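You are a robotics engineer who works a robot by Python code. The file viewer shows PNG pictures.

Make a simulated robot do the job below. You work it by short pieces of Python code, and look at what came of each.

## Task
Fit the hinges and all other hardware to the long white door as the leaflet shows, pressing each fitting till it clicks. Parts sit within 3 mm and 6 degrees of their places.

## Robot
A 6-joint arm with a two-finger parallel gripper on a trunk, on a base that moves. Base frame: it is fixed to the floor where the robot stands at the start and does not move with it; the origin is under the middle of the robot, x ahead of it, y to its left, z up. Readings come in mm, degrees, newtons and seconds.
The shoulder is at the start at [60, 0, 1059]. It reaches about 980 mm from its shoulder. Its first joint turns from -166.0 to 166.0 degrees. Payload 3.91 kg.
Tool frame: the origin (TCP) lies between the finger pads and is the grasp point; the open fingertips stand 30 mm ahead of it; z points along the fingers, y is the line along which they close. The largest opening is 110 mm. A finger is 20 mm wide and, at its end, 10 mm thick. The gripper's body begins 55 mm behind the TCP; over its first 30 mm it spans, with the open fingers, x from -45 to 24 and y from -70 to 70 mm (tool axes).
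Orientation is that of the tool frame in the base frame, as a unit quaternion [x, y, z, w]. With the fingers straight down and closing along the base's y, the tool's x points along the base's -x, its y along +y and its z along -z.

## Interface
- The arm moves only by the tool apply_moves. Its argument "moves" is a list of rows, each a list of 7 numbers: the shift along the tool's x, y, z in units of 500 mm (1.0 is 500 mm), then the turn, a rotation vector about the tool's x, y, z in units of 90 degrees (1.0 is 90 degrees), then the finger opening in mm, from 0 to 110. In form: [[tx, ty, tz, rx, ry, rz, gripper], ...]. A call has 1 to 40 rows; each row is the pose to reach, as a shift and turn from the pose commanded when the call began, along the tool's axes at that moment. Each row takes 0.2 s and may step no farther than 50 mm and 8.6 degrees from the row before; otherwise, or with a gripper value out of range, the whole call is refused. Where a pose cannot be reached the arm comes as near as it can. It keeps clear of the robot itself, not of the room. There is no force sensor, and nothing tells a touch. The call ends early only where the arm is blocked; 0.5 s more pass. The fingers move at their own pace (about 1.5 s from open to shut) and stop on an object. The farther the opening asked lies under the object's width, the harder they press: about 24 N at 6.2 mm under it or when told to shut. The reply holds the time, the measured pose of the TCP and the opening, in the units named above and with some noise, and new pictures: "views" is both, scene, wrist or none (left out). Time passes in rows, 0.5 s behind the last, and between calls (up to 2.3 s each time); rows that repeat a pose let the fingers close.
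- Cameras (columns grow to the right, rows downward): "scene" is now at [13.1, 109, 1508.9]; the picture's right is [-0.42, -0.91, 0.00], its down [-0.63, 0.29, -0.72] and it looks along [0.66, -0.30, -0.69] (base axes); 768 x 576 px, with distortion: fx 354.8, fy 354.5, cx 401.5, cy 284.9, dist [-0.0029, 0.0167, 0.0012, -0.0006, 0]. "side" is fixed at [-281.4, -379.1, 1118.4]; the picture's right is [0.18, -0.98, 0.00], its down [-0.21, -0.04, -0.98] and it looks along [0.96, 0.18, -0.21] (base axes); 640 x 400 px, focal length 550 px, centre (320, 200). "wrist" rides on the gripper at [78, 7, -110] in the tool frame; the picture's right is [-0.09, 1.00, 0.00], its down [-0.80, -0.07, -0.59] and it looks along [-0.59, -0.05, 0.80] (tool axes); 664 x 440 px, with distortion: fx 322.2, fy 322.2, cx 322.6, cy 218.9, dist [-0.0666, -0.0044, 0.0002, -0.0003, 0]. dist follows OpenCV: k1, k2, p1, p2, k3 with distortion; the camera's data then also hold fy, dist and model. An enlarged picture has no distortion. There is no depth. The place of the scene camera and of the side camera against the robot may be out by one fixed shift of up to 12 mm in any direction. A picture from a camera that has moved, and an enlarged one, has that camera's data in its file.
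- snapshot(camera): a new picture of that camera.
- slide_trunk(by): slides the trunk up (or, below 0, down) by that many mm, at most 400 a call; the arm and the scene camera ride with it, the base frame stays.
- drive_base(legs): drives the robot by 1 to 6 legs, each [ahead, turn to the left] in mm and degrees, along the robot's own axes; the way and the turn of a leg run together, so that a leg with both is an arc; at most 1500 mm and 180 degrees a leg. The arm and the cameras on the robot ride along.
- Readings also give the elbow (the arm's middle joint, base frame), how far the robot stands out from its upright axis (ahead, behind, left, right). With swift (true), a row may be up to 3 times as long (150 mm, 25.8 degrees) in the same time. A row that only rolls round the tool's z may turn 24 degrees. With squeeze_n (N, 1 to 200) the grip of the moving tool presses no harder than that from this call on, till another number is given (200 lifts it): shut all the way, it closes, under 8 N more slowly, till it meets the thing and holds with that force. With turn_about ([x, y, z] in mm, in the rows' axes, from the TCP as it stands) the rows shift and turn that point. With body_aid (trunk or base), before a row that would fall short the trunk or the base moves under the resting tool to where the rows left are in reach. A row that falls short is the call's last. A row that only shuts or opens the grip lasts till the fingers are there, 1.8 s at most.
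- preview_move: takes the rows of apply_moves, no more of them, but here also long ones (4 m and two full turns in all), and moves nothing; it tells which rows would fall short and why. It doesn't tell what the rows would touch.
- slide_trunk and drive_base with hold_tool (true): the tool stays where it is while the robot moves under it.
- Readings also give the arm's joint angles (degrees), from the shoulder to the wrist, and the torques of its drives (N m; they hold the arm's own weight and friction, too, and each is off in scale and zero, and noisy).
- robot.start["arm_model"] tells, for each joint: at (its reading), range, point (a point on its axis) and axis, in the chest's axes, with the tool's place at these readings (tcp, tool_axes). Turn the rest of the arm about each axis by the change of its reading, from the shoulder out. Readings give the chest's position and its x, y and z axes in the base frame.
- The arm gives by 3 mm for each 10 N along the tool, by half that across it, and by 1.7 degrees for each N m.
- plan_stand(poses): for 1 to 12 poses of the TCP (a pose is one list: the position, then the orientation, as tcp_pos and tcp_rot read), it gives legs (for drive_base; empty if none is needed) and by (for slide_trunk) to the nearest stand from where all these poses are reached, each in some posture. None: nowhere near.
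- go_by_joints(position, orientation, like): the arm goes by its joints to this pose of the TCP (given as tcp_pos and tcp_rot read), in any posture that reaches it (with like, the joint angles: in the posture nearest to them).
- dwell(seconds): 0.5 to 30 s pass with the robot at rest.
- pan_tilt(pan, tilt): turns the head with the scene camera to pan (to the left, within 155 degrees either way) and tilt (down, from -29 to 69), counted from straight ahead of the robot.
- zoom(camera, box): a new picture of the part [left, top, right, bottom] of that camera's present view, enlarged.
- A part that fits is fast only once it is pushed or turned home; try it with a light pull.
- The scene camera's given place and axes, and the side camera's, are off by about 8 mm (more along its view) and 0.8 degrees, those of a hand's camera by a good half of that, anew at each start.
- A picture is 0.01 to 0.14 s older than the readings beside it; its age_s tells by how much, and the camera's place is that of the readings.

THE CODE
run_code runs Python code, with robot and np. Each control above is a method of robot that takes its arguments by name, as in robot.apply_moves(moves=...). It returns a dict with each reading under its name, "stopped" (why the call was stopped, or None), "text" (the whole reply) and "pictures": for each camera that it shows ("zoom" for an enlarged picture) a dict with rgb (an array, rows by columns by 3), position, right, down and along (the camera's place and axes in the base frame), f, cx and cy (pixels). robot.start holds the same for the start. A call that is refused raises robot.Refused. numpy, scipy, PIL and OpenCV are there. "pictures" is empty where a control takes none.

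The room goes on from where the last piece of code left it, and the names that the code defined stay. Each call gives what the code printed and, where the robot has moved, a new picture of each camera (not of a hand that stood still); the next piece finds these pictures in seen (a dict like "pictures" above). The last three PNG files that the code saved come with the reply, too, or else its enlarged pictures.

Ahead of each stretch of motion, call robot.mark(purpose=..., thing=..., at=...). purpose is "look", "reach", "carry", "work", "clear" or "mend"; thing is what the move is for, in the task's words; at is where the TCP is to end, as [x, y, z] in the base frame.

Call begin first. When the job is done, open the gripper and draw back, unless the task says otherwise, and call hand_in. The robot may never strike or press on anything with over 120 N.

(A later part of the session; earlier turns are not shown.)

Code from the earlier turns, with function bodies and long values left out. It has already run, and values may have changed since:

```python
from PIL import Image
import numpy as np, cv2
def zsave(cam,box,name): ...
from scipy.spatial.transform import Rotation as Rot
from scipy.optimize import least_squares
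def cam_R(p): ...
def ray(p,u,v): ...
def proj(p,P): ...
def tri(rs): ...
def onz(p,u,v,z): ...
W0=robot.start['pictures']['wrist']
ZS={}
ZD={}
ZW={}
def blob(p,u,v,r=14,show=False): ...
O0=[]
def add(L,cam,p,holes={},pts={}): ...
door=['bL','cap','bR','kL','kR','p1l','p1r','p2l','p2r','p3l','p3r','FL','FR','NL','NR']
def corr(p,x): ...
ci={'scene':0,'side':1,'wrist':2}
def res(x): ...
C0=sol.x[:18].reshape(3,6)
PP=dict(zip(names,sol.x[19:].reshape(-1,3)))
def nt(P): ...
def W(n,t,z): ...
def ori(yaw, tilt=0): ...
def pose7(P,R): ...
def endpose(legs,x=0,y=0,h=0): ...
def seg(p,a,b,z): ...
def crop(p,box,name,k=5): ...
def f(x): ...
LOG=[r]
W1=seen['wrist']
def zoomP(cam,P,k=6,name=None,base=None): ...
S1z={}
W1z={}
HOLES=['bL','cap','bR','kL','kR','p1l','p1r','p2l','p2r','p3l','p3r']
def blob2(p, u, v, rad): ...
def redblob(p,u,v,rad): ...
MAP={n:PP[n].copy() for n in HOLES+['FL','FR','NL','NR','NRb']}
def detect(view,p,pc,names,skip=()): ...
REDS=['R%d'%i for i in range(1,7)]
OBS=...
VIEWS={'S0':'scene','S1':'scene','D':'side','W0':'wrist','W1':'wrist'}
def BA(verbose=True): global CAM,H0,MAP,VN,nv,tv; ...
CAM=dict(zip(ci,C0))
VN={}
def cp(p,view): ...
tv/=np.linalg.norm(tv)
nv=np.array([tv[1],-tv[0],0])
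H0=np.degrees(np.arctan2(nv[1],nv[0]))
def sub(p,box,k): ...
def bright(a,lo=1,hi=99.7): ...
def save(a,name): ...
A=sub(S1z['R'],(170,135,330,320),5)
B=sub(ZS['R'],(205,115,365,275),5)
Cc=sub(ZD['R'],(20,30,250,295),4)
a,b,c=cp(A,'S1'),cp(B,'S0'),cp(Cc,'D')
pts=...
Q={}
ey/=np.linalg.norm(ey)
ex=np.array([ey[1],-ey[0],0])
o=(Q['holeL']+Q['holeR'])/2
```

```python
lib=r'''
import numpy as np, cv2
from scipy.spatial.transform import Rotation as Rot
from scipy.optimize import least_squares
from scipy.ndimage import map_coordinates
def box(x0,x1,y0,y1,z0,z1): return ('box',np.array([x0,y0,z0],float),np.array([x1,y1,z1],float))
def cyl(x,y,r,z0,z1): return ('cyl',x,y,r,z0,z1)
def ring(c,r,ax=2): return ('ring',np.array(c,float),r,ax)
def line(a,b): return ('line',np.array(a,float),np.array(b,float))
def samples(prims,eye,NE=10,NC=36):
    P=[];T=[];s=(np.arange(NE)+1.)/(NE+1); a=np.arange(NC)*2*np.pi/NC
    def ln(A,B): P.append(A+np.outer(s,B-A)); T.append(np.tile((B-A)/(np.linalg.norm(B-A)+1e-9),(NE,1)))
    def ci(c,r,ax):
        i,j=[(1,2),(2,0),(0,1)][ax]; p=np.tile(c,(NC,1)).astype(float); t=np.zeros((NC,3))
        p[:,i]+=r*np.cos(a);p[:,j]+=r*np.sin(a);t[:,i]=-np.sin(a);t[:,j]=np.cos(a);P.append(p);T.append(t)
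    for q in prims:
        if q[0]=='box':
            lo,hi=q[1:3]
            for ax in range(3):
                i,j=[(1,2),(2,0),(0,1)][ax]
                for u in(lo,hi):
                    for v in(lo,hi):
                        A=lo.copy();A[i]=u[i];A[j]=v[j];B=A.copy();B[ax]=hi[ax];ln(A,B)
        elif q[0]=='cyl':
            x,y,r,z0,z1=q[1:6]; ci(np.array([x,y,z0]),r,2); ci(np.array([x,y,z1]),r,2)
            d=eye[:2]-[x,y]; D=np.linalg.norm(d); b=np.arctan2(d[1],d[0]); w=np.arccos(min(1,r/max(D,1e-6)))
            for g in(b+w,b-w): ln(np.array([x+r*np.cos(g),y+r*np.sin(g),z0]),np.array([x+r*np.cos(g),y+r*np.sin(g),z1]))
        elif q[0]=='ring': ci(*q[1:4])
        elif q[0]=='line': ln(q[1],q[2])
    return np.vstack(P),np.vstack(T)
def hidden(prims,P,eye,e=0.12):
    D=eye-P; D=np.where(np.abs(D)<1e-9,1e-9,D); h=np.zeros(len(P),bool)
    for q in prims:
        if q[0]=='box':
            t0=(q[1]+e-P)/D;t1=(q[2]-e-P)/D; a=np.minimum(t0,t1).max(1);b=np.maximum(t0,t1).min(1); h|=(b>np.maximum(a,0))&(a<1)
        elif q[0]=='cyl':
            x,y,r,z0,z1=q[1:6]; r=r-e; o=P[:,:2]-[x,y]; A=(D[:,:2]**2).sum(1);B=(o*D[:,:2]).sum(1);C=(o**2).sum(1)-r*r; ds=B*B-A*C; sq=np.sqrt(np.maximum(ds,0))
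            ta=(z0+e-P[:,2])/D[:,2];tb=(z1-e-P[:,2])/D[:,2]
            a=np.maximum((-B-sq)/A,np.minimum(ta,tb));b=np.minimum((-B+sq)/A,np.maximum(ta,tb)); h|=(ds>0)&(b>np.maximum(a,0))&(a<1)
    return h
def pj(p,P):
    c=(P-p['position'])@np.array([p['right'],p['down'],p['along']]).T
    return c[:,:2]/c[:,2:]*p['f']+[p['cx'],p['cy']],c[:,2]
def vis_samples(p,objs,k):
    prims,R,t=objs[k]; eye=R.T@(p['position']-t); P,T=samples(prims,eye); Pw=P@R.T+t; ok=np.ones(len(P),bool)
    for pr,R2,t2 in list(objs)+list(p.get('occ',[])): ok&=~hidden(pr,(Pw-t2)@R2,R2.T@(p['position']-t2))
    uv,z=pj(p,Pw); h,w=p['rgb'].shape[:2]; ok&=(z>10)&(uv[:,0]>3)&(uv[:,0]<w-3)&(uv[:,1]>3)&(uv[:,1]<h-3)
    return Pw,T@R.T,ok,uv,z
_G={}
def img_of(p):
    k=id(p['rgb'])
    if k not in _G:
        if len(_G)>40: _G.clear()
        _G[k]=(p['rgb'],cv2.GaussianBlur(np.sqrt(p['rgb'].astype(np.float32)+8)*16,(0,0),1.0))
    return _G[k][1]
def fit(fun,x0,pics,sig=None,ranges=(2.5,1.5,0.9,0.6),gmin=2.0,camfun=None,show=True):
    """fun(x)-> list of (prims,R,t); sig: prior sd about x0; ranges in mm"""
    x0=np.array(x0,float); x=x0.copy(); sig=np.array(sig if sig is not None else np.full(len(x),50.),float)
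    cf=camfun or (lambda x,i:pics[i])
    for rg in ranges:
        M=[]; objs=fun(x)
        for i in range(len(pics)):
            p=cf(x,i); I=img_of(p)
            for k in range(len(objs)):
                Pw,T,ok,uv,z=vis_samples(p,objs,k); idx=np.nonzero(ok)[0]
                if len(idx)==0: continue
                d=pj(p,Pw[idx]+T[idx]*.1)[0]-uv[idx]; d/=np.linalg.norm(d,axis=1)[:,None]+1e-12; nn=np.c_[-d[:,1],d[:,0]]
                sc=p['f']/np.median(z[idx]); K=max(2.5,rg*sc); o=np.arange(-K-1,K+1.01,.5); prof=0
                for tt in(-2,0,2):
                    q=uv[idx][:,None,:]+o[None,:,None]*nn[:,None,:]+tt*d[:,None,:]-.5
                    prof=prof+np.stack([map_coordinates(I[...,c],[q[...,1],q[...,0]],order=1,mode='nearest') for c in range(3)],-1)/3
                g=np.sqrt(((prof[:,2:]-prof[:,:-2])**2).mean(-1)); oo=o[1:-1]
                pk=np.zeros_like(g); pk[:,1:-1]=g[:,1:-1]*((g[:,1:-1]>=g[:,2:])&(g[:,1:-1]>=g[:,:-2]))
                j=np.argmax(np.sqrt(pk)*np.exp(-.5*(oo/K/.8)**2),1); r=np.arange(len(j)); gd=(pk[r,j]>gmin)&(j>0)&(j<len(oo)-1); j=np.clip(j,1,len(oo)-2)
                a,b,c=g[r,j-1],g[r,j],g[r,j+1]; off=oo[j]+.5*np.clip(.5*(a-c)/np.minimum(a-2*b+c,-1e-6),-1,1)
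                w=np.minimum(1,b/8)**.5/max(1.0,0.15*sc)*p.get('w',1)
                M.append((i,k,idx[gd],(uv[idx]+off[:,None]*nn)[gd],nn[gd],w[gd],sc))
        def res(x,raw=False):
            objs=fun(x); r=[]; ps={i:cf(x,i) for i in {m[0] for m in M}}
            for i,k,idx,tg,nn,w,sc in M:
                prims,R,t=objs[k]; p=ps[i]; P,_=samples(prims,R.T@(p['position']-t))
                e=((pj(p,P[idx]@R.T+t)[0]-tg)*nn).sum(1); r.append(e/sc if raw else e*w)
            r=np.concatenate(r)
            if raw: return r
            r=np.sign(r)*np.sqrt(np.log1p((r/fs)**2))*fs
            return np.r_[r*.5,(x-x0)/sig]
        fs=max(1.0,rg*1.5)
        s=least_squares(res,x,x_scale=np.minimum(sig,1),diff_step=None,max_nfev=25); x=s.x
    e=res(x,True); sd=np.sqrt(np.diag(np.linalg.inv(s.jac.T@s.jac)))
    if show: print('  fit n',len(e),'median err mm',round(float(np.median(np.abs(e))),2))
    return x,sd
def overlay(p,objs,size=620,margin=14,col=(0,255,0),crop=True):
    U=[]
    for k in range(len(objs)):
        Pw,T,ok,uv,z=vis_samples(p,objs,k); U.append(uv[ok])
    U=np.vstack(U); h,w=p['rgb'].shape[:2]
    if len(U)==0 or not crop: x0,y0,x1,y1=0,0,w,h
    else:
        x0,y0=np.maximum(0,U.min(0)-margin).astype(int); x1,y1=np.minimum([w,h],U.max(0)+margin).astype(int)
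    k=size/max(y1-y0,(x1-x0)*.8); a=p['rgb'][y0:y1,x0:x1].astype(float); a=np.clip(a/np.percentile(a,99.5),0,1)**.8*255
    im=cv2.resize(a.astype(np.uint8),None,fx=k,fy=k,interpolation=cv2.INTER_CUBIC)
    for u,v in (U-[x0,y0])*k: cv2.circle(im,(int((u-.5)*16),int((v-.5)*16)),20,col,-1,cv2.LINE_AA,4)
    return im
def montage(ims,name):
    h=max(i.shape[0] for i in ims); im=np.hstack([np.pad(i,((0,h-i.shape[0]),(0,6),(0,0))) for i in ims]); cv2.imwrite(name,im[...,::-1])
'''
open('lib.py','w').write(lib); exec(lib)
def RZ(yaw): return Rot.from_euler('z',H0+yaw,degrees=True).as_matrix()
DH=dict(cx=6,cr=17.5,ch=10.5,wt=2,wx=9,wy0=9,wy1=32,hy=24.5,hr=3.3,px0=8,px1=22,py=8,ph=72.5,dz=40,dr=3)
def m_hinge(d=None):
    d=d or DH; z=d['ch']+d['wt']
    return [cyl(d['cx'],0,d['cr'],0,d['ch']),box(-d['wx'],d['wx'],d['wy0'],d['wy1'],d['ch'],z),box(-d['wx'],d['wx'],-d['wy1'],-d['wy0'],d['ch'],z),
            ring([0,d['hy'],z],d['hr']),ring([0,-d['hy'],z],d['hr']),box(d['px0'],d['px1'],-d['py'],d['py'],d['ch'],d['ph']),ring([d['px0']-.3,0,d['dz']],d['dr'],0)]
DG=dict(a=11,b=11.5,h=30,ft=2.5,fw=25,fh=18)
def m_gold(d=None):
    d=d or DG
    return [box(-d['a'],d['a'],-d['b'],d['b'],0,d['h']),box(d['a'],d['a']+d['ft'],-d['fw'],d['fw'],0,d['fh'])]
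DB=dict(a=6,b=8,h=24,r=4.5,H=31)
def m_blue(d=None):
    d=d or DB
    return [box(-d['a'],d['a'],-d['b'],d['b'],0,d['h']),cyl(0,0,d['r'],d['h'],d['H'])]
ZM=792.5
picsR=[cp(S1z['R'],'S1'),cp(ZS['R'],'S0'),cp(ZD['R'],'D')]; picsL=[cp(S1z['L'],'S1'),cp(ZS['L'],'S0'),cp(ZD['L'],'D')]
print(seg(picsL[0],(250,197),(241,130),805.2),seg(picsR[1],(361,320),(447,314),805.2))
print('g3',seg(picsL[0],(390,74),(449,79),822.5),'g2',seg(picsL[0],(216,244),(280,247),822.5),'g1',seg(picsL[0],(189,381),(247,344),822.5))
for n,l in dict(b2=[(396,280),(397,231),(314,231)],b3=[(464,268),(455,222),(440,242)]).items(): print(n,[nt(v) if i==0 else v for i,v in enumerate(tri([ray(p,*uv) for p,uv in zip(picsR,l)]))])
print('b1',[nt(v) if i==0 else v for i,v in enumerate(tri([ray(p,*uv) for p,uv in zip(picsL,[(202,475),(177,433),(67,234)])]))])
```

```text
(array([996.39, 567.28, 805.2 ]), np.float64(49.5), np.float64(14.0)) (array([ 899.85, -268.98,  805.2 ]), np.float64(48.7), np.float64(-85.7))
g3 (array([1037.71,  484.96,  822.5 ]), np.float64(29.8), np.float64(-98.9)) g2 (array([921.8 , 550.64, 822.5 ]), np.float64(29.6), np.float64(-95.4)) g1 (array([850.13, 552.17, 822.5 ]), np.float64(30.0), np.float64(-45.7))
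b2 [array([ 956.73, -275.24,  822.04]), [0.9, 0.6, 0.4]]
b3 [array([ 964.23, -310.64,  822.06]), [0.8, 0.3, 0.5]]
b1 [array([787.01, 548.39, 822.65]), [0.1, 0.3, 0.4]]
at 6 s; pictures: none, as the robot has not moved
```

```python
PART={'hL':[996.4,567.3,-76.],'hR1':[980.5,-219.7,24.9],'hR2':[899.85,-269,-175.7],'g1':[850.1,552.2,90.],'g2':[921.8,550.6,37.],'g3':[1037.7,485,-152.],'b1':[787,548.4,0.],'b2':[956.7,-275.2,0.],'b3':[964.2,-310.6,0.]}
MODEL={'h':m_hinge,'g':m_gold,'b':m_blue}
def obj(n,q=None,d=None,z=None):
    q=PART[n] if q is None else q
    return (MODEL[n[0]](d),RZ(q[2]),W(q[0],q[1],ZM if z is None else z))
doorocc=([box(525.9,765.5,-30.5,589.5,792.5,810.9)],RZ(0),np.zeros(3))
for p in picsL: p['occ']=[doorocc]
def fitgroup(ns,D,keys,pics,others=(),dsig=1.5,ranges=(2.5,1.5,1.0,.7)):
    # per-picture image shifts absorb the small camera errors
    pics=[dict(p,occ=p.get('occ',[])+[obj(o) for o in others]) for p in pics]
    k=3*len(ns)
    def fun(x):
        d=dict(D); d.update(zip(keys,x[k:k+len(keys)])); return [obj(n,x[3*i:3*i+3],d) for i,n in enumerate(ns)]
    def cf(x,i): s=x[k+len(keys)+2*i:][:2]; return dict(pics[i],cx=pics[i]['cx']+s[0],cy=pics[i]['cy']+s[1])
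    x0=np.r_[np.ravel([PART[n] for n in ns]),[D[q] for q in keys],np.zeros(2*len(pics))]
    x,sd=fit(fun,x0,pics,[3,3,6]*len(ns)+[dsig]*len(keys)+[1.]*2*len(pics),ranges=ranges,camfun=cf)
    for i,n in enumerate(ns): PART[n]=list(x[3*i:3*i+3]); print(n,x[3*i:3*i+3],sd[3*i:3*i+3])
    D.update({q:round(float(v),2) for q,v in zip(keys,x[k:])}); print(D,x[k+len(keys):])
    return [overlay(cf(x,i),fun(x)) for i in range(len(pics))]
ims=fitgroup(['hR1','hR2'],DH,['cx','cr','ch','wx','wy1','px0','px1','py','ph','dz'],picsR,['b2','b3']); montage(ims,'z1.png')
ims2=fitgroup(['b2','b3'],DB,list(DB),picsR,['hR1','hR2'])
ims=fitgroup(['g1','g2','g3'],DG,list(DG),picsL,['hL','b1']); montage(ims,'z2.png')
ims3=fitgroup(['hL'],DH,[],picsL,['g1','g2']); ims4=fitgroup(['b1'],DB,[],picsL,['g1'])
montage([cv2.resize(i,None,fx=.6,fy=.6) for i in ims2[:1]+ims3+ims4[:1]],'z3.png')
```

```text
fit n 2171 median err mm 0.22
hR1 [ 981.08 -219.08   24.63] [0.48 0.24 0.21]
hR2 [ 900.   -269.08 -175.55] [0.43 0.22 0.2 ]
{'cx': 5.76, 'cr': 17.22, 'ch': 10.04, 'wt': 2, 'wx': 9.15, 'wy0': 9, 'wy1': 31.67, 'hy': 24.5, 'hr': 3.3, 'px0': 8.1, 'px1': 20.95, 'py': 7.71, 'ph': 71.89, 'dz': 39.0, 'dr': 3} [ 0.83  0.16  0.8  -0.24 -0.62 -1.57]
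  fit n 873 median err mm 0.19
b2 [ 956.32 -275.64    8.37] [0.47 0.24 1.17]
b3 [ 963.8  -311.12    3.91] [0.48 0.24 1.74]
{'a': 4.9, 'b': 8.17, 'h': 23.53, 'r': 4.44, 'H': 30.05} [-0.52  0.19  0.23 -0.01  0.18  0.32]
  fit n 1336 median err mm 0.14
g1 [850.38 552.46  85.64] [0.41 0.34 0.48]
g2 [922.06 550.84  36.84] [0.46 0.35 0.38]
g3 [1038.51  485.27 -149.44] [0.53 0.37 0.52]
{'a': 10.25, 'b': 11.23, 'h': 29.54, 'ft': 2.8, 'fw': 24.81, 'fh': 17.51} [-0.37 -0.09 -0.02 -0.17  0.02  0.78]
  fit n 964 median err mm 0.31
hL [996.54 566.91 -75.27] [0.49 0.36 0.19]
{'cx': 5.76, 'cr': 17.22, 'ch': 10.04, 'wt': 2, 'wx': 9.15, 'wy0': 9, 'wy1': 31.67, 'hy': 24.5, 'hr': 3.3, 'px0': 8.1, 'px1': 20.95, 'py': 7.71, 'ph': 71.89, 'dz': 39.0, 'dr': 3} [ 0.26 -0.03  0.37 -0.51 -0.62 -0.66]
  fit n 413 median err mm 0.29
b1 [786.47 548.3   -2.88] [0.39 0.33 1.7 ]
{'a': 4.9, 'b': 8.17, 'h': 23.53, 'r': 4.44, 'H': 30.05} [-0.33  0.27  0.04 -0.31  0.23  0.81]
at 6 s; pictures: z1.png, z2.png, z3.png
```

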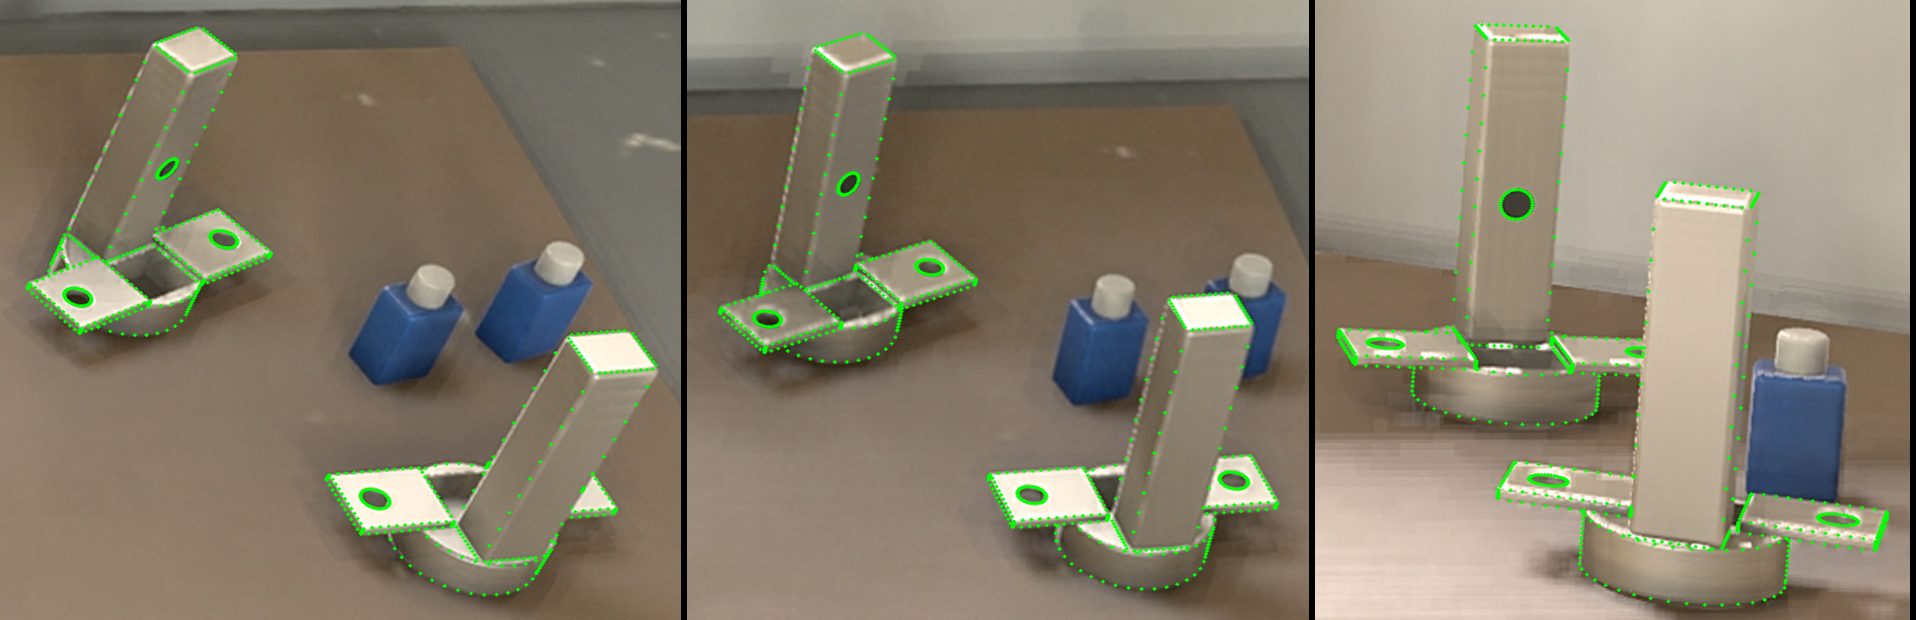

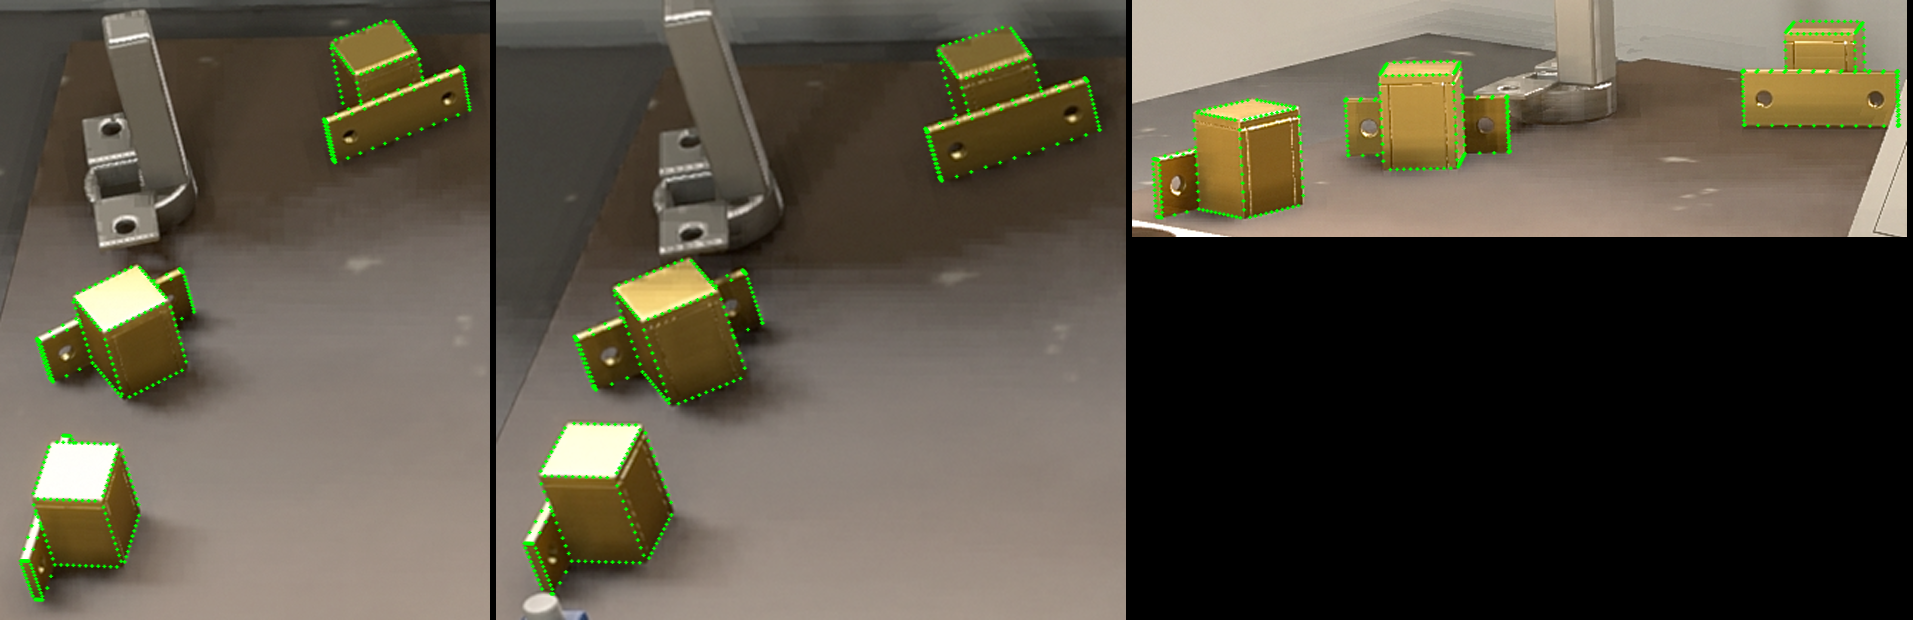

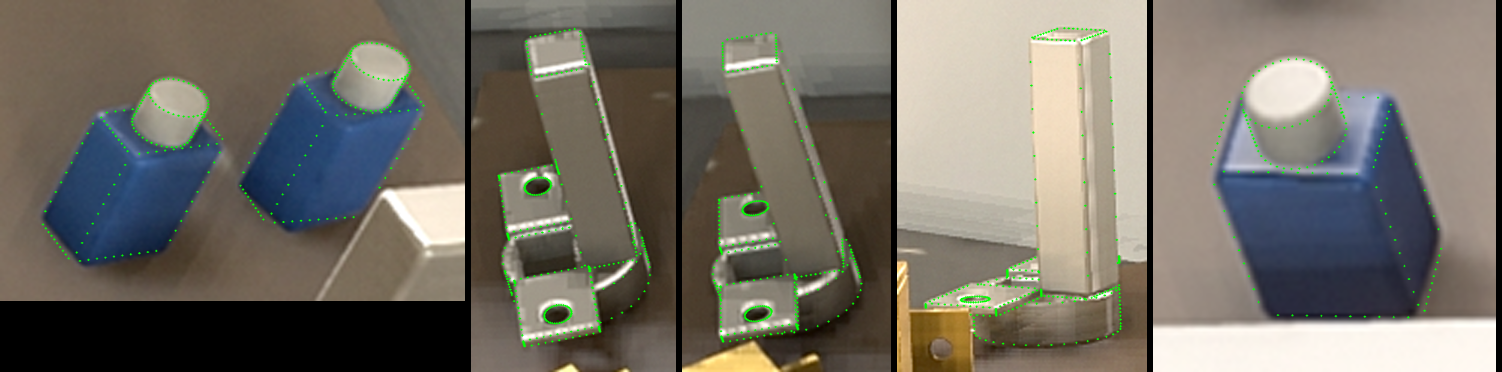

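```python
DB.update(a=7,b=7.8,h=24,r=4.5,H=30); PART['b2'][2]=PART['b3'][2]=0; PART['b1'][2]=0
ims2=fitgroup(['b2','b3'],DB,list(DB),picsR,['hR1','hR2'],ranges=(1.5,1.2,1,.7)); ims4=fitgroup(['b1'],DB,[],picsL,['g1'],ranges=(1.5,1.2,1,.7))
montage([cv2.resize(i,None,fx=.7,fy=.7) for i in ims2+ims4[:1]],'z1.png')
ZDOOR=MAP['cap'][2]
ims=[]
for j,k in zip('123','abc'):
    c=(MAP['p%sl'%j]+MAP['p%sr'%j])/2
    pics=[cp(S1z[k],'S1'),cp(ZS[k],'S0')]
    fun=lambda x:[([ring([x[0],x[1],0],x[2]),ring([0,24.5,0],x[3]),ring([0,-24.5,0],x[3])],RZ(0),c)]
    x,sd=fit(fun,[6,0,19,4],pics,[3,3,3,1]); print(j,nt(c),x); ims.append(overlay(pics[0],fun(x),400))
montage(ims,'z2.png')
montage([sub(W1z['c'],(0,40,664,340),2)['rgb']],'z3.png')
```

```text
fit n 851 median err mm 0.16
b2 [ 956.28 -275.65    7.95] [0.47 0.24 1.22]
b3 [ 963.76 -311.09    0.95] [0.48 0.24 1.77]
{'a': 4.88, 'b': 8.11, 'h': 23.71, 'r': 4.45, 'H': 30.05} [-0.59  0.2   0.21  0.08  0.23  0.22]
  fit n 410 median err mm 0.29
b1 [786.38 548.26  -2.37] [0.39 0.33 1.71]
{'a': 4.88, 'b': 8.11, 'h': 23.71, 'r': 4.45, 'H': 30.05} [-0.38  0.19  0.08 -0.26  0.23  0.86]
  fit n 216 median err mm 0.06
1 [737.93 497.31 810.92] [ 5.97  0.02 18.44  3.68]
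  fit n 216 median err mm 0.08
2 [737.86 277.4  810.92] [ 5.99  0.02 18.41  3.67]
  fit n 216 median err mm 0.06
3 [737.94  57.5  810.92] [ 5.95  0.01 18.42  3.63]
at 6 s; pictures: z2.png, z3.png
```

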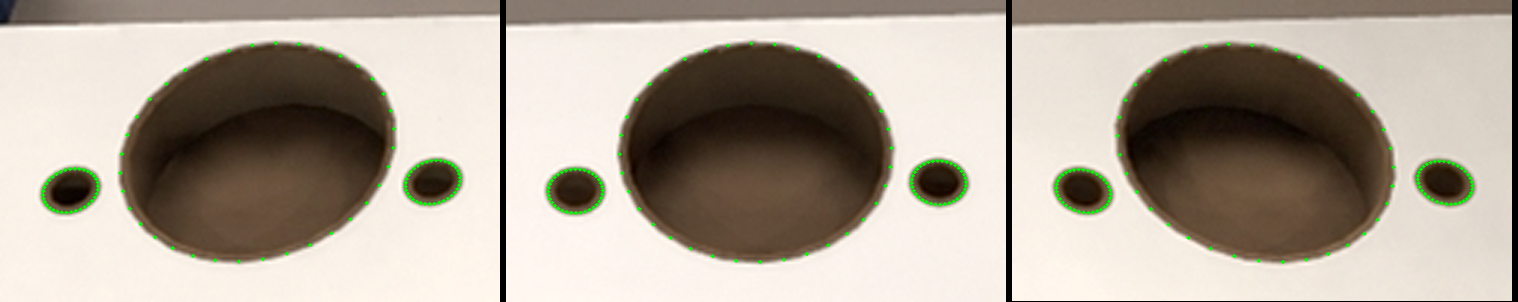

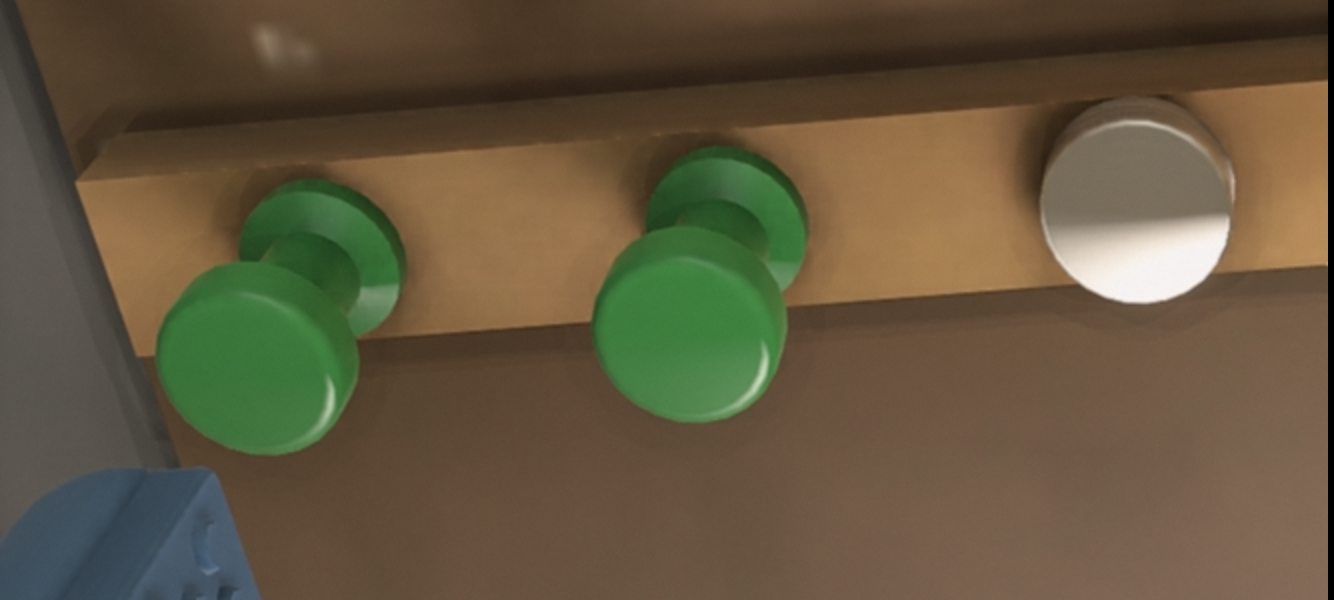

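View /workdir/runs/start0/z1.png

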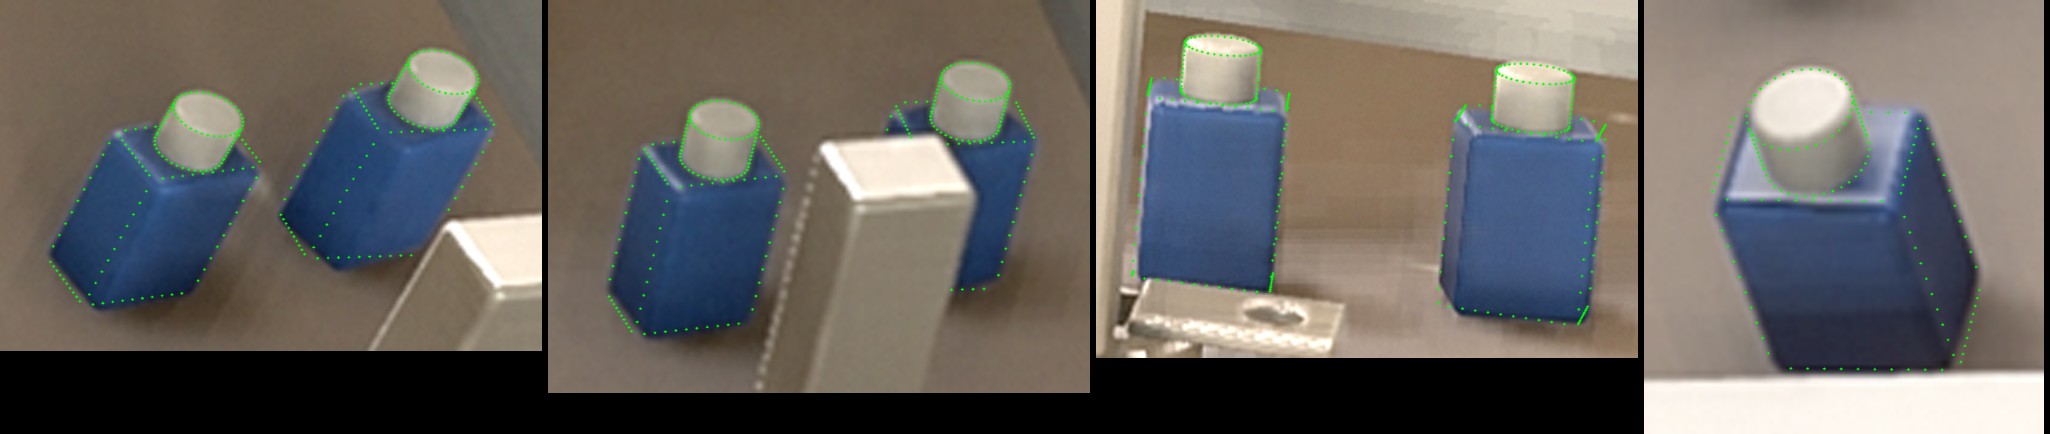

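```python
Fa=zsave('wrist',[80,160,260,290],'f1.png'); Fb=zsave('wrist',[410,140,590,280],'f2.png'); Fc=zsave('side',[350,80,500,180],'f3.png')
print(LOG[-1]['tcp_pos'],LOG[-1]['tcp_rot'],type(LOG[-1]['tcp_rot']))
np.set_printoptions(precision=4)
print(W1['position'],cam_R(W1))
for p,r in((W0,robot.start),(W1,LOG[-1])):
    R=Rot.from_quat(r['tcp_rot']).as_matrix(); print(R.T@(p['position']-r['tcp_pos']),cam_R(p)@R)
np.set_printoptions(precision=2)
```

```text
[457.1, -376.4, 1030.3] [0.184, 0.983, 0.001, 0.0] <class 'list'>
[ 388.2 -341.8 1139.5] [[ 0.4412  0.8973  0.0029]
 [ 0.7215 -0.3566  0.5934]
 [ 0.5335 -0.2598 -0.8049]]
[  77.6    7.4 -108.2] [[-0.0885  0.9961 -0.0001]
 [-0.8006 -0.0713 -0.5949]
 [-0.5925 -0.0525  0.8039]]
[  76.79      7.5516 -109.1571] [[-0.0868  0.9961 -0.001 ]
 [-0.8014 -0.0703 -0.5938]
 [-0.5916 -0.0508  0.8046]]
at 6 s; pictures: f1.png, f2.png, f3.png
```

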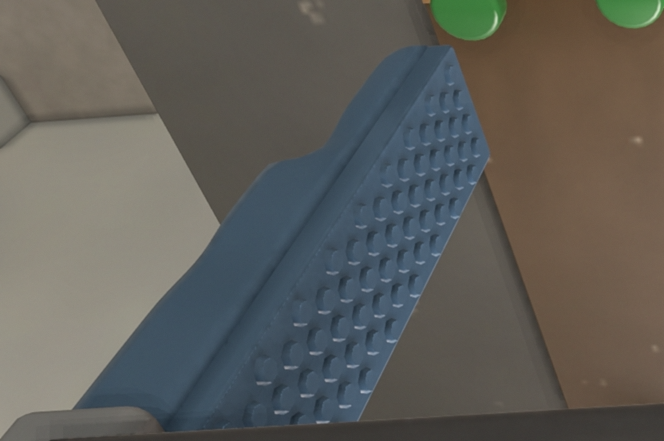

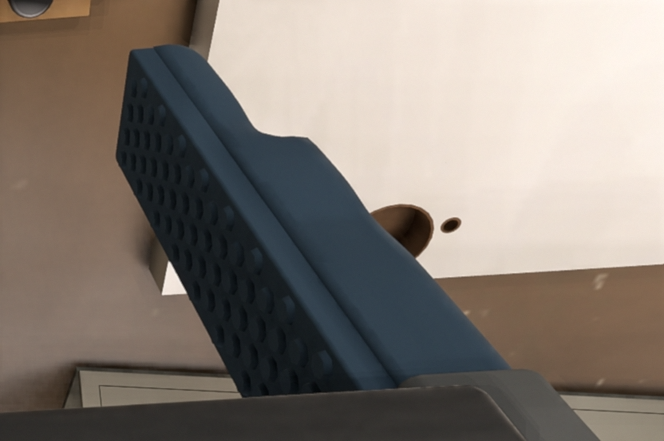

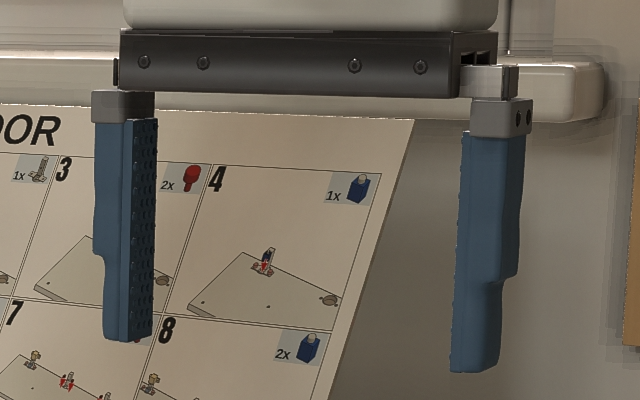

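```python
lib2=r'''
def TR(q):
    # q=(n,t,z,yaw,tilt,roll) -> TCP position and rotation in the base frame
    return W(*q[:3]), ori(q[3],q[4])@Rot.from_euler('x',q[5],degrees=True).as_matrix()
def Q6(q): q=list(q); return np.array(q+[0.]*(6-len(q)),float)
def tip2q(n,t,z,yaw,tilt=0,d=30.,roll=0):
    # pose whose point d mm ahead of the TCP lies at (n,t,z)
    R=TR([0,0,0,yaw,tilt,roll])[1]; return np.r_[nt(W(n,t,z)-R[:,2]*d),yaw,tilt,roll]
def dense(qs,rad):
    out=[qs[0]]
    for i in range(1,len(qs)):
        a,b=qs[i-1],qs[i]
        if i<len(qs)-1:
            c=qs[i+1]; r=rad[i-1] if np.ndim(rad) else rad
            k0=min(.5 if i>1 else .6,r/(np.linalg.norm((b-a)[:3])+1e-9));k1=min(.5 if i<len(qs)-2 else .6,r/(np.linalg.norm((c-b)[:3])+1e-9))
            A=b+(a-b)*k0;C=b+(c-b)*k1; s=out[-1]
            out+=[s+(A-s)*u for u in np.linspace(0,1,40)[1:]]+[A*(1-u)**2+2*u*(1-u)*b+C*u*u for u in np.linspace(0,1,40)[1:]]
        else:
            s=out[-1]; out+=[s+(b-s)*u for u in np.linspace(0,1,40)[1:]]
    return np.array(out)
def plan(way,g=None,v=44.,w=8.,rad=50.,v0=8.,v1=6.,acc=14.,gspan=(0,.6),start=None):
    qs=[Q6(CQ if start is None else start)]+[Q6(q) for q in way]; D=dense(qs,rad)
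    dp=np.linalg.norm(np.diff(D[:,:3],axis=0),axis=1); da=np.linalg.norm(np.diff(D[:,3:],axis=0),axis=1)
    ds=np.maximum(np.maximum(dp,da*v/w),1e-9); s=np.r_[0,np.cumsum(ds)]; L=s[-1]
    ss=np.linspace(0,L,800); sp=np.minimum(v,np.minimum(np.sqrt(min(v0,v)**2+2*acc*ss),np.sqrt(min(v1,v)**2+2*acc*(L-ss))))
    T=np.r_[0,np.cumsum(np.diff(ss)/(.5*(sp[1:]+sp[:-1])))]; N=max(1,int(np.ceil(T[-1]))); si=np.interp(np.arange(1,N+1)/N*T[-1],T,ss)
    Q=np.stack([np.interp(si,s,D[:,k]) for k in range(6)],1); Q[-1]=qs[-1]
    g=CG if g is None else g; u=np.clip((np.arange(1,N+1)/N-gspan[0])/(gspan[1]-gspan[0]),0,1)
    G=np.where(u>0,g,CG) if abs(g-CG)<40 else CG+(g-CG)*u
    return Q,G
def rows_of(Q,G):
    P0,R0=TR(CQ); rows=[]; prev=np.zeros(3)
    for q,g in zip(Q,G):
        P,R=TR(q); rv=Rot.from_matrix(R0.T@R).as_rotvec(); a=np.linalg.norm(rv)
        if a>1e-6:
            alt=rv*(1-2*np.pi/a)
            if np.linalg.norm(alt-prev)<np.linalg.norm(rv-prev): rv=alt
        prev=rv; rows.append([float(x) for x in np.r_[R0.T@(P-P0)/500,np.degrees(rv)/90,g]])
    return rows
def run(Q,G,views='wrist',**kw):
    global CQ,CG,LAST
    r=robot.apply_moves(moves=rows_of(Q,G),views=views,**kw); CQ=np.array(Q[-1],float); CG=float(G[-1]); LAST=r
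    P,R=TR(CQ); Rm=Rot.from_quat(r['tcp_rot']).as_matrix(); e=nt(np.array(r['tcp_pos'])-P); er=nt(np.degrees(Rot.from_matrix(Rm@R.T).as_rotvec()))
    r['cq']=CQ.copy(); r['e']=e; r['er']=er; LOG.append(r)
    print('t',r['clock'],'rows',len(Q),'cmd',CQ,'err',e,er,'grip',r['gripper_width'],'J',r['joint angles'],'tq',r['joint torques'],'chestz',r['chest position'][2],'STOP '+str(r['stopped']) if r['stopped'] else '')
    if 'short' in r['text'] or r['stopped']: print(r['text'])
    return r
def go(way,g=None,views='wrist',squeeze_n=None,**kw):
    Q,G=plan(way,g,**kw); return run(Q,G,views,**({'squeeze_n':squeeze_n} if squeeze_n else {}))
def pv(way,g=None,**kw):
    Q,G=plan(way,g,**kw); r=robot.preview_move(moves=rows_of(Q,G)); print(len(Q),'rows:',r['text'])
def mark(purpose,thing,q): robot.mark(purpose=purpose,thing=thing,at=[round(float(v),1) for v in W(*q[:3])])
'''
exec(lib2)
CQ=np.r_[nt(np.array([456.8,-376.1,1030.2])),-21.1-H0,0,0]; CG=110.
print(CQ)
def hpt(n,x,y,z):
    _,R,t=obj(n); return nt(t+R@np.array([x,y,z]))
yawL=PART['hL'][2]+90
qg=tip2q(*hpt('hL',15,0,50),yawL,24,20); print(qg)
qh=tip2q(*hpt('hL',15,0,50),yawL,24,75)
q1=[730,370,975,10,12]
pv([q1,qh,qg],40)
# pads in the wrist camera
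CAMT=dict(position=np.array([77.6,7.4,-109.6]),right=np.array([-0.0885,0.9961,0.]),down=np.array([-0.8006,-0.0713,-0.5949]),along=np.array([-0.5925,-0.0525,0.8039]))
for p,y,uv in((Fa,-55,[(452,47),(489,156)]),(Fb,55,[(130,51),(116,158)])):
    pt=corr(dict(p,**CAMT),CAM['wrist'])
    print(proj(pt,[[10,y,30],[-10,y,30]]),[ (lambda o,d:o+d*(y-o[1])/d[1])(*ray(pt,*a)) for a in uv])
```

```text
[ 562.67 -183.09 1030.2     0.34    0.      0.  ]
[992.49 550.33 860.77  14.73  24.     0.  ]
24 rows: every row is in reach
[[476.41  33.34]
 [513.7  144.86]] [array([ 12.59, -55.  ,  20.94]), array([ -5.68, -55.  ,  20.47])]
[[129.77  41.62]
 [114.76 151.88]] [array([ 8.78, 55.  , 29.27]), array([-10.53,  55.  ,  28.94])]
at 6 s; pictures: scene, wrist, side
```

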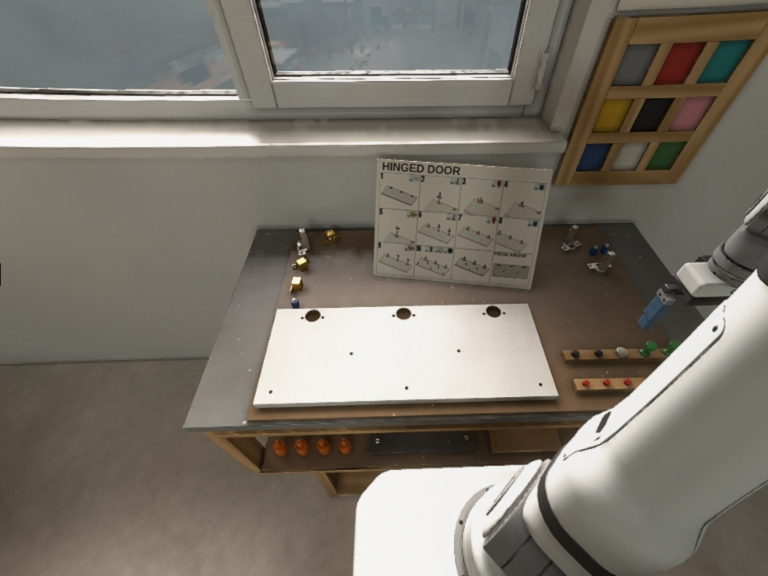

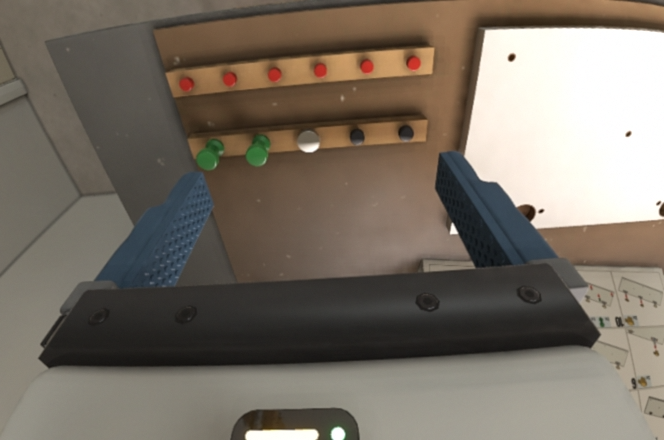

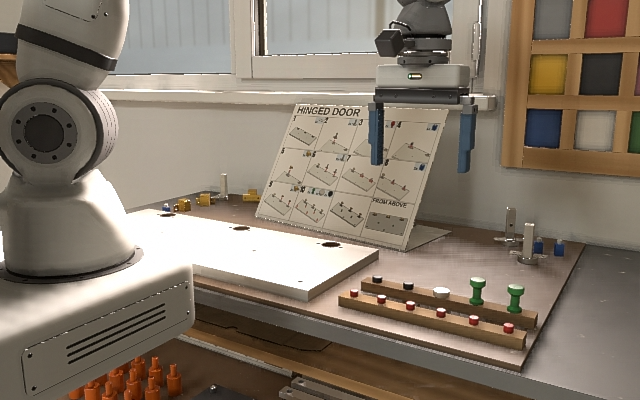

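```python
mark('reach','hinge',qg)
r=go([q1],44,v1=10)
def wz(P,k=4,name=None): 
    p=zoomP('wrist',P,k,name); return p
def grab(view,names,k=4):
    VIEWS[view]='wrist'; base=robot.snapshot(camera='wrist')['pictures']['wrist']; pics=[]; done=set(); bc=corr(base,CAM['wrist'])
    for n in names:
        if n in done: continue
        c=cam_R(bc)@(MAP[n]-bc['position']); u,v=proj(bc,MAP[n])[0]
        if c[2]<30 or np.hypot(*c[:2])/c[2]>1.4 or not(8<u<656 and 8<v<262): continue
        p=zoomP('wrist',MAP[n],k,base=bc); o=detect(view,p,corr(p,CAM['wrist']),[m for m in names if m not in done]); pics.append(p); done|={a[2] for a in o}; OBS.extend(o)
    print(view,sorted(done)); return pics
def camtool(r):
    p=r['pictures']['wrist']; P,R=TR(r['cq']); return R.T@(p['position']-P), np.degrees(Rot.from_matrix((cam_R(p)@R).T@cam_R(CAMT)).as_rotvec())
print(camtool(r))
pics=grab('W2',HOLES)
W2z=pics
p=wz(W(850,550,810),3,'z1.png'); W2L=p
```

```text
t 10.0 rows 16 cmd [730. 370. 975.  10.  12.   0.] err [-1.78 -0.21  0.3 ] [0.25 0.08 0.16] grip 44.0 J [-27.1, 22.3, 0.0, 113.4, -6.2, 32.9, 22.3] tq [0.24, -19.74, -0.67, -6.98, 0.16, -0.1, 0.04] chestz 1059.3 
(array([  77.66,    6.68, -109.95]), array([-0.3 ,  0.03, -0.06]))
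W2 ['p1l', 'p1r', 'p2l', 'p2r']
at 10 s; pictures: scene, wrist, side, z1.png
```

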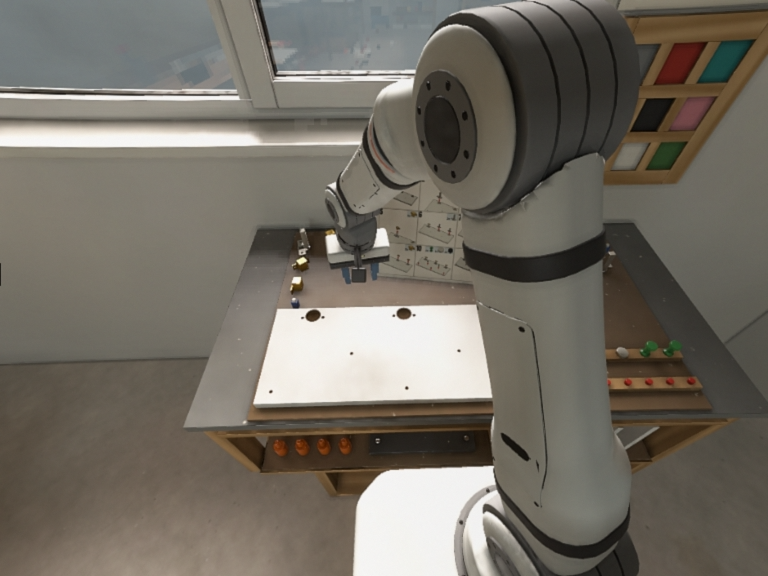

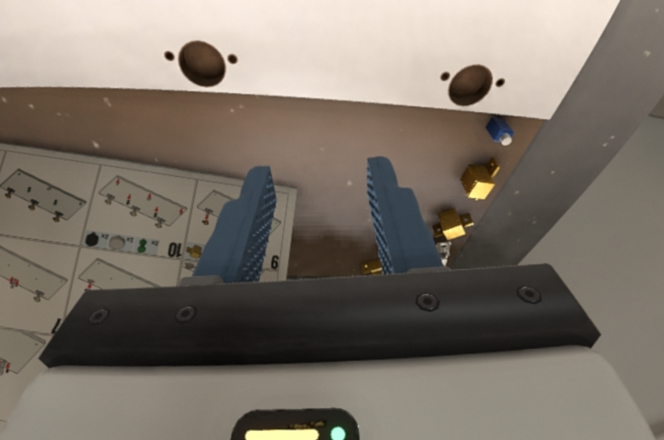

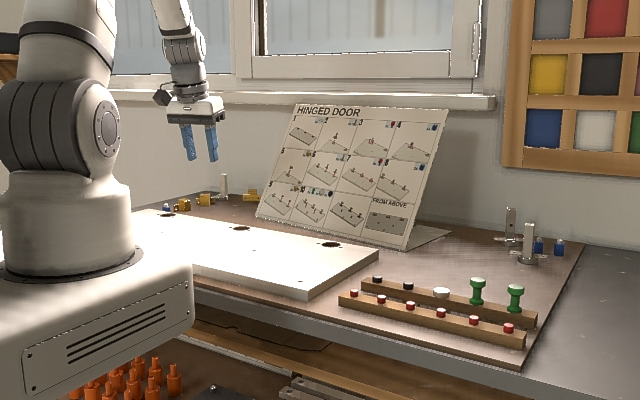

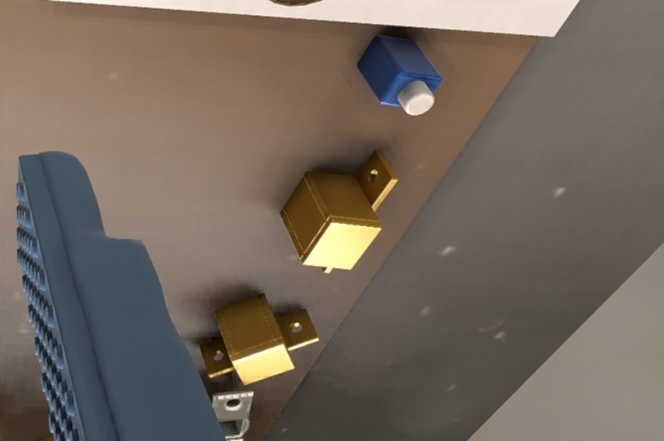

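```python
Fc=zsave('wrist',[170,155,350,285],'f1.png'); Fd=zsave('wrist',[320,150,500,280],'f2.png')
Fe=zsave('side',[150,70,260,170],'f3.png'); Ff=zoomP('scene',W(740,370,960),6)
s=BA()
for v in VN: print(v,VN[v][:3],np.degrees(VN[v][3:]))
for n in HOLES: print(n,nt(MAP[n]))
```

```text
cost 13.6 n 89 door z 810.01 +- 2.69
scene [-9.43 -0.7  -1.36] [-0.54 -0.65 -0.77] sd [2.9  3.1  2.81] [0.14 0.13 0.11]
side [ 4.67 -0.23  6.75] [-0.11 -0.02  0.04] sd [1.87 2.63 2.01] [0.04 0.08 0.04]
wrist [0.52 0.09 0.57] [ 0.02 -0.38 -0.21] sd [1.7  1.83 2.31] [0.12 0.09 0.09]
bad []
D [ 0. -0.  0.] [-0. -0.  0.]
S0 [-0.73  0.11  0.16] [-0.01 -0.02 -0.02]
S1 [-0.8  -0.23 -0.41] [-0.01 -0.01 -0.01]
W0 [ 0.04  0.13 -0.33] [-0.    0.    0.01]
W1 [-0.03 -0.2   0.38] [ 0.01  0.   -0.04]
W2 [-0.01  0.06 -0.03] [-0.01 -0.02  0.03]
bL [550.63 558.36 810.02]
cap [551.06 278.52 810.01]
bR [551.45  -1.53 810.02]
kL [635.94 398.58 810.01]
kR [636.3  158.57 810.01]
p1l [737.27 523.13 810.01]
p1r [737.34 474.14 810.02]
p2l [737.63 303.2  810.01]
p2r [737.72 254.17 810.01]
p3l [738.08  83.11 810.02]
p3r [738.01  34.03 810.02]
at 10 s; pictures: f1.png, f2.png, f3.png
```

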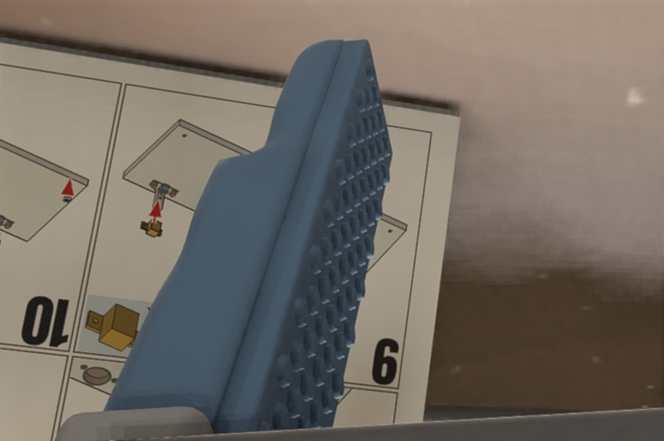

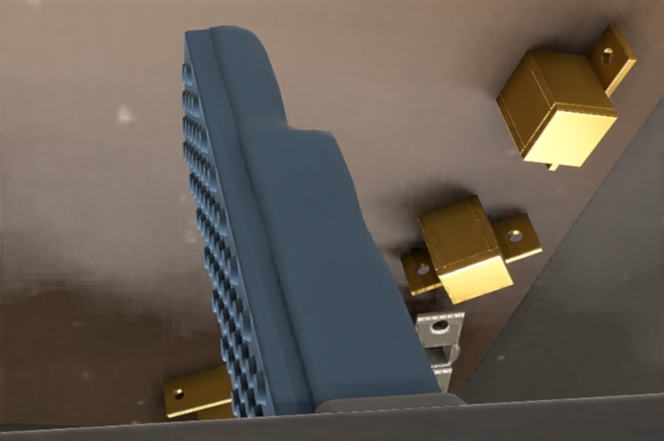

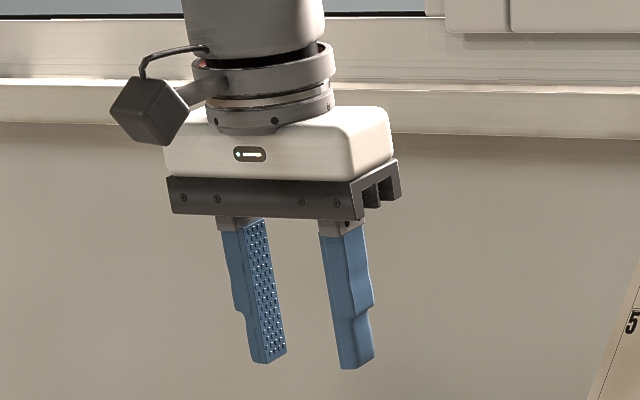

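```python
def camT(p,x=None):
    return corr(dict(p,**CAMT),CT if x is None else x)
def padlines(g,w,dl,s,zt=30):
    y=s*(g/2+dl)
    return [line([w,y,zt],[-w,y,zt]),line([w,y,zt],[w,y,-15]),line([-w,y,zt],[-w,y,-10]),line([w,y,zt],[w,y+s*4,zt])]
man=[(Fa,110,-1,(452,47),(489,156)),(Fb,110,1,(130,51),(116,158)),(Fc,44,-1,(368,40),(391,160)),(Fd,44,1,(185,32),None)]
def resT(x):
    r=[]
    for p,g,s,a,b in man:
        pt=camT(p,x[:6]); y=s*(g/2+x[7])
        r+=list((proj(pt,[x[6],y,30])[0]-np.array(a)-.5)/1.)
        if b: r+=list((proj(pt,[-x[6],y,30])[0]-np.array(b)-.5)/1.5)
    return np.r_[r,(x[:3]-CAM['wrist'][:3])/3,(x[3:6]-CAM['wrist'][3:])/np.radians(.12),(x[6]-10)/.5,(x[7]-.5)/.5]
s=least_squares(resT,np.r_[CAM['wrist'],10,.5]); print(s.x[:3],np.degrees(s.x[3:6]),s.x[6:],s.fun, np.sqrt(np.diag(np.linalg.inv(s.jac.T@s.jac))))
CT=s.x[:6]; print(camT(Fa)['position'])
I3=np.eye(3);Z3=np.zeros(3)
montage([overlay(camT(p),[(padlines(g,s.x[6],s.x[7],sg),I3,Z3)],560) for p,g,sg,a,b in man],'z1.png')
```

```text
[ 1.65 -1.77  3.01] [ 0.04 -0.39 -0.07] [9.82 1.  ] [-0.75 -0.73  0.88  0.36  0.16 -0.17 -0.48  1.49 -0.23  0.69  0.79 -2.16  0.08  0.42  0.38 -0.62  0.81  0.24 -0.07  1.17 -0.37  1.01] [0.33 0.34 0.57 0.   0.   0.   0.09 0.16]
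[  77.09    9.02 -106.13]
at 10 s; pictures: z1.png
```

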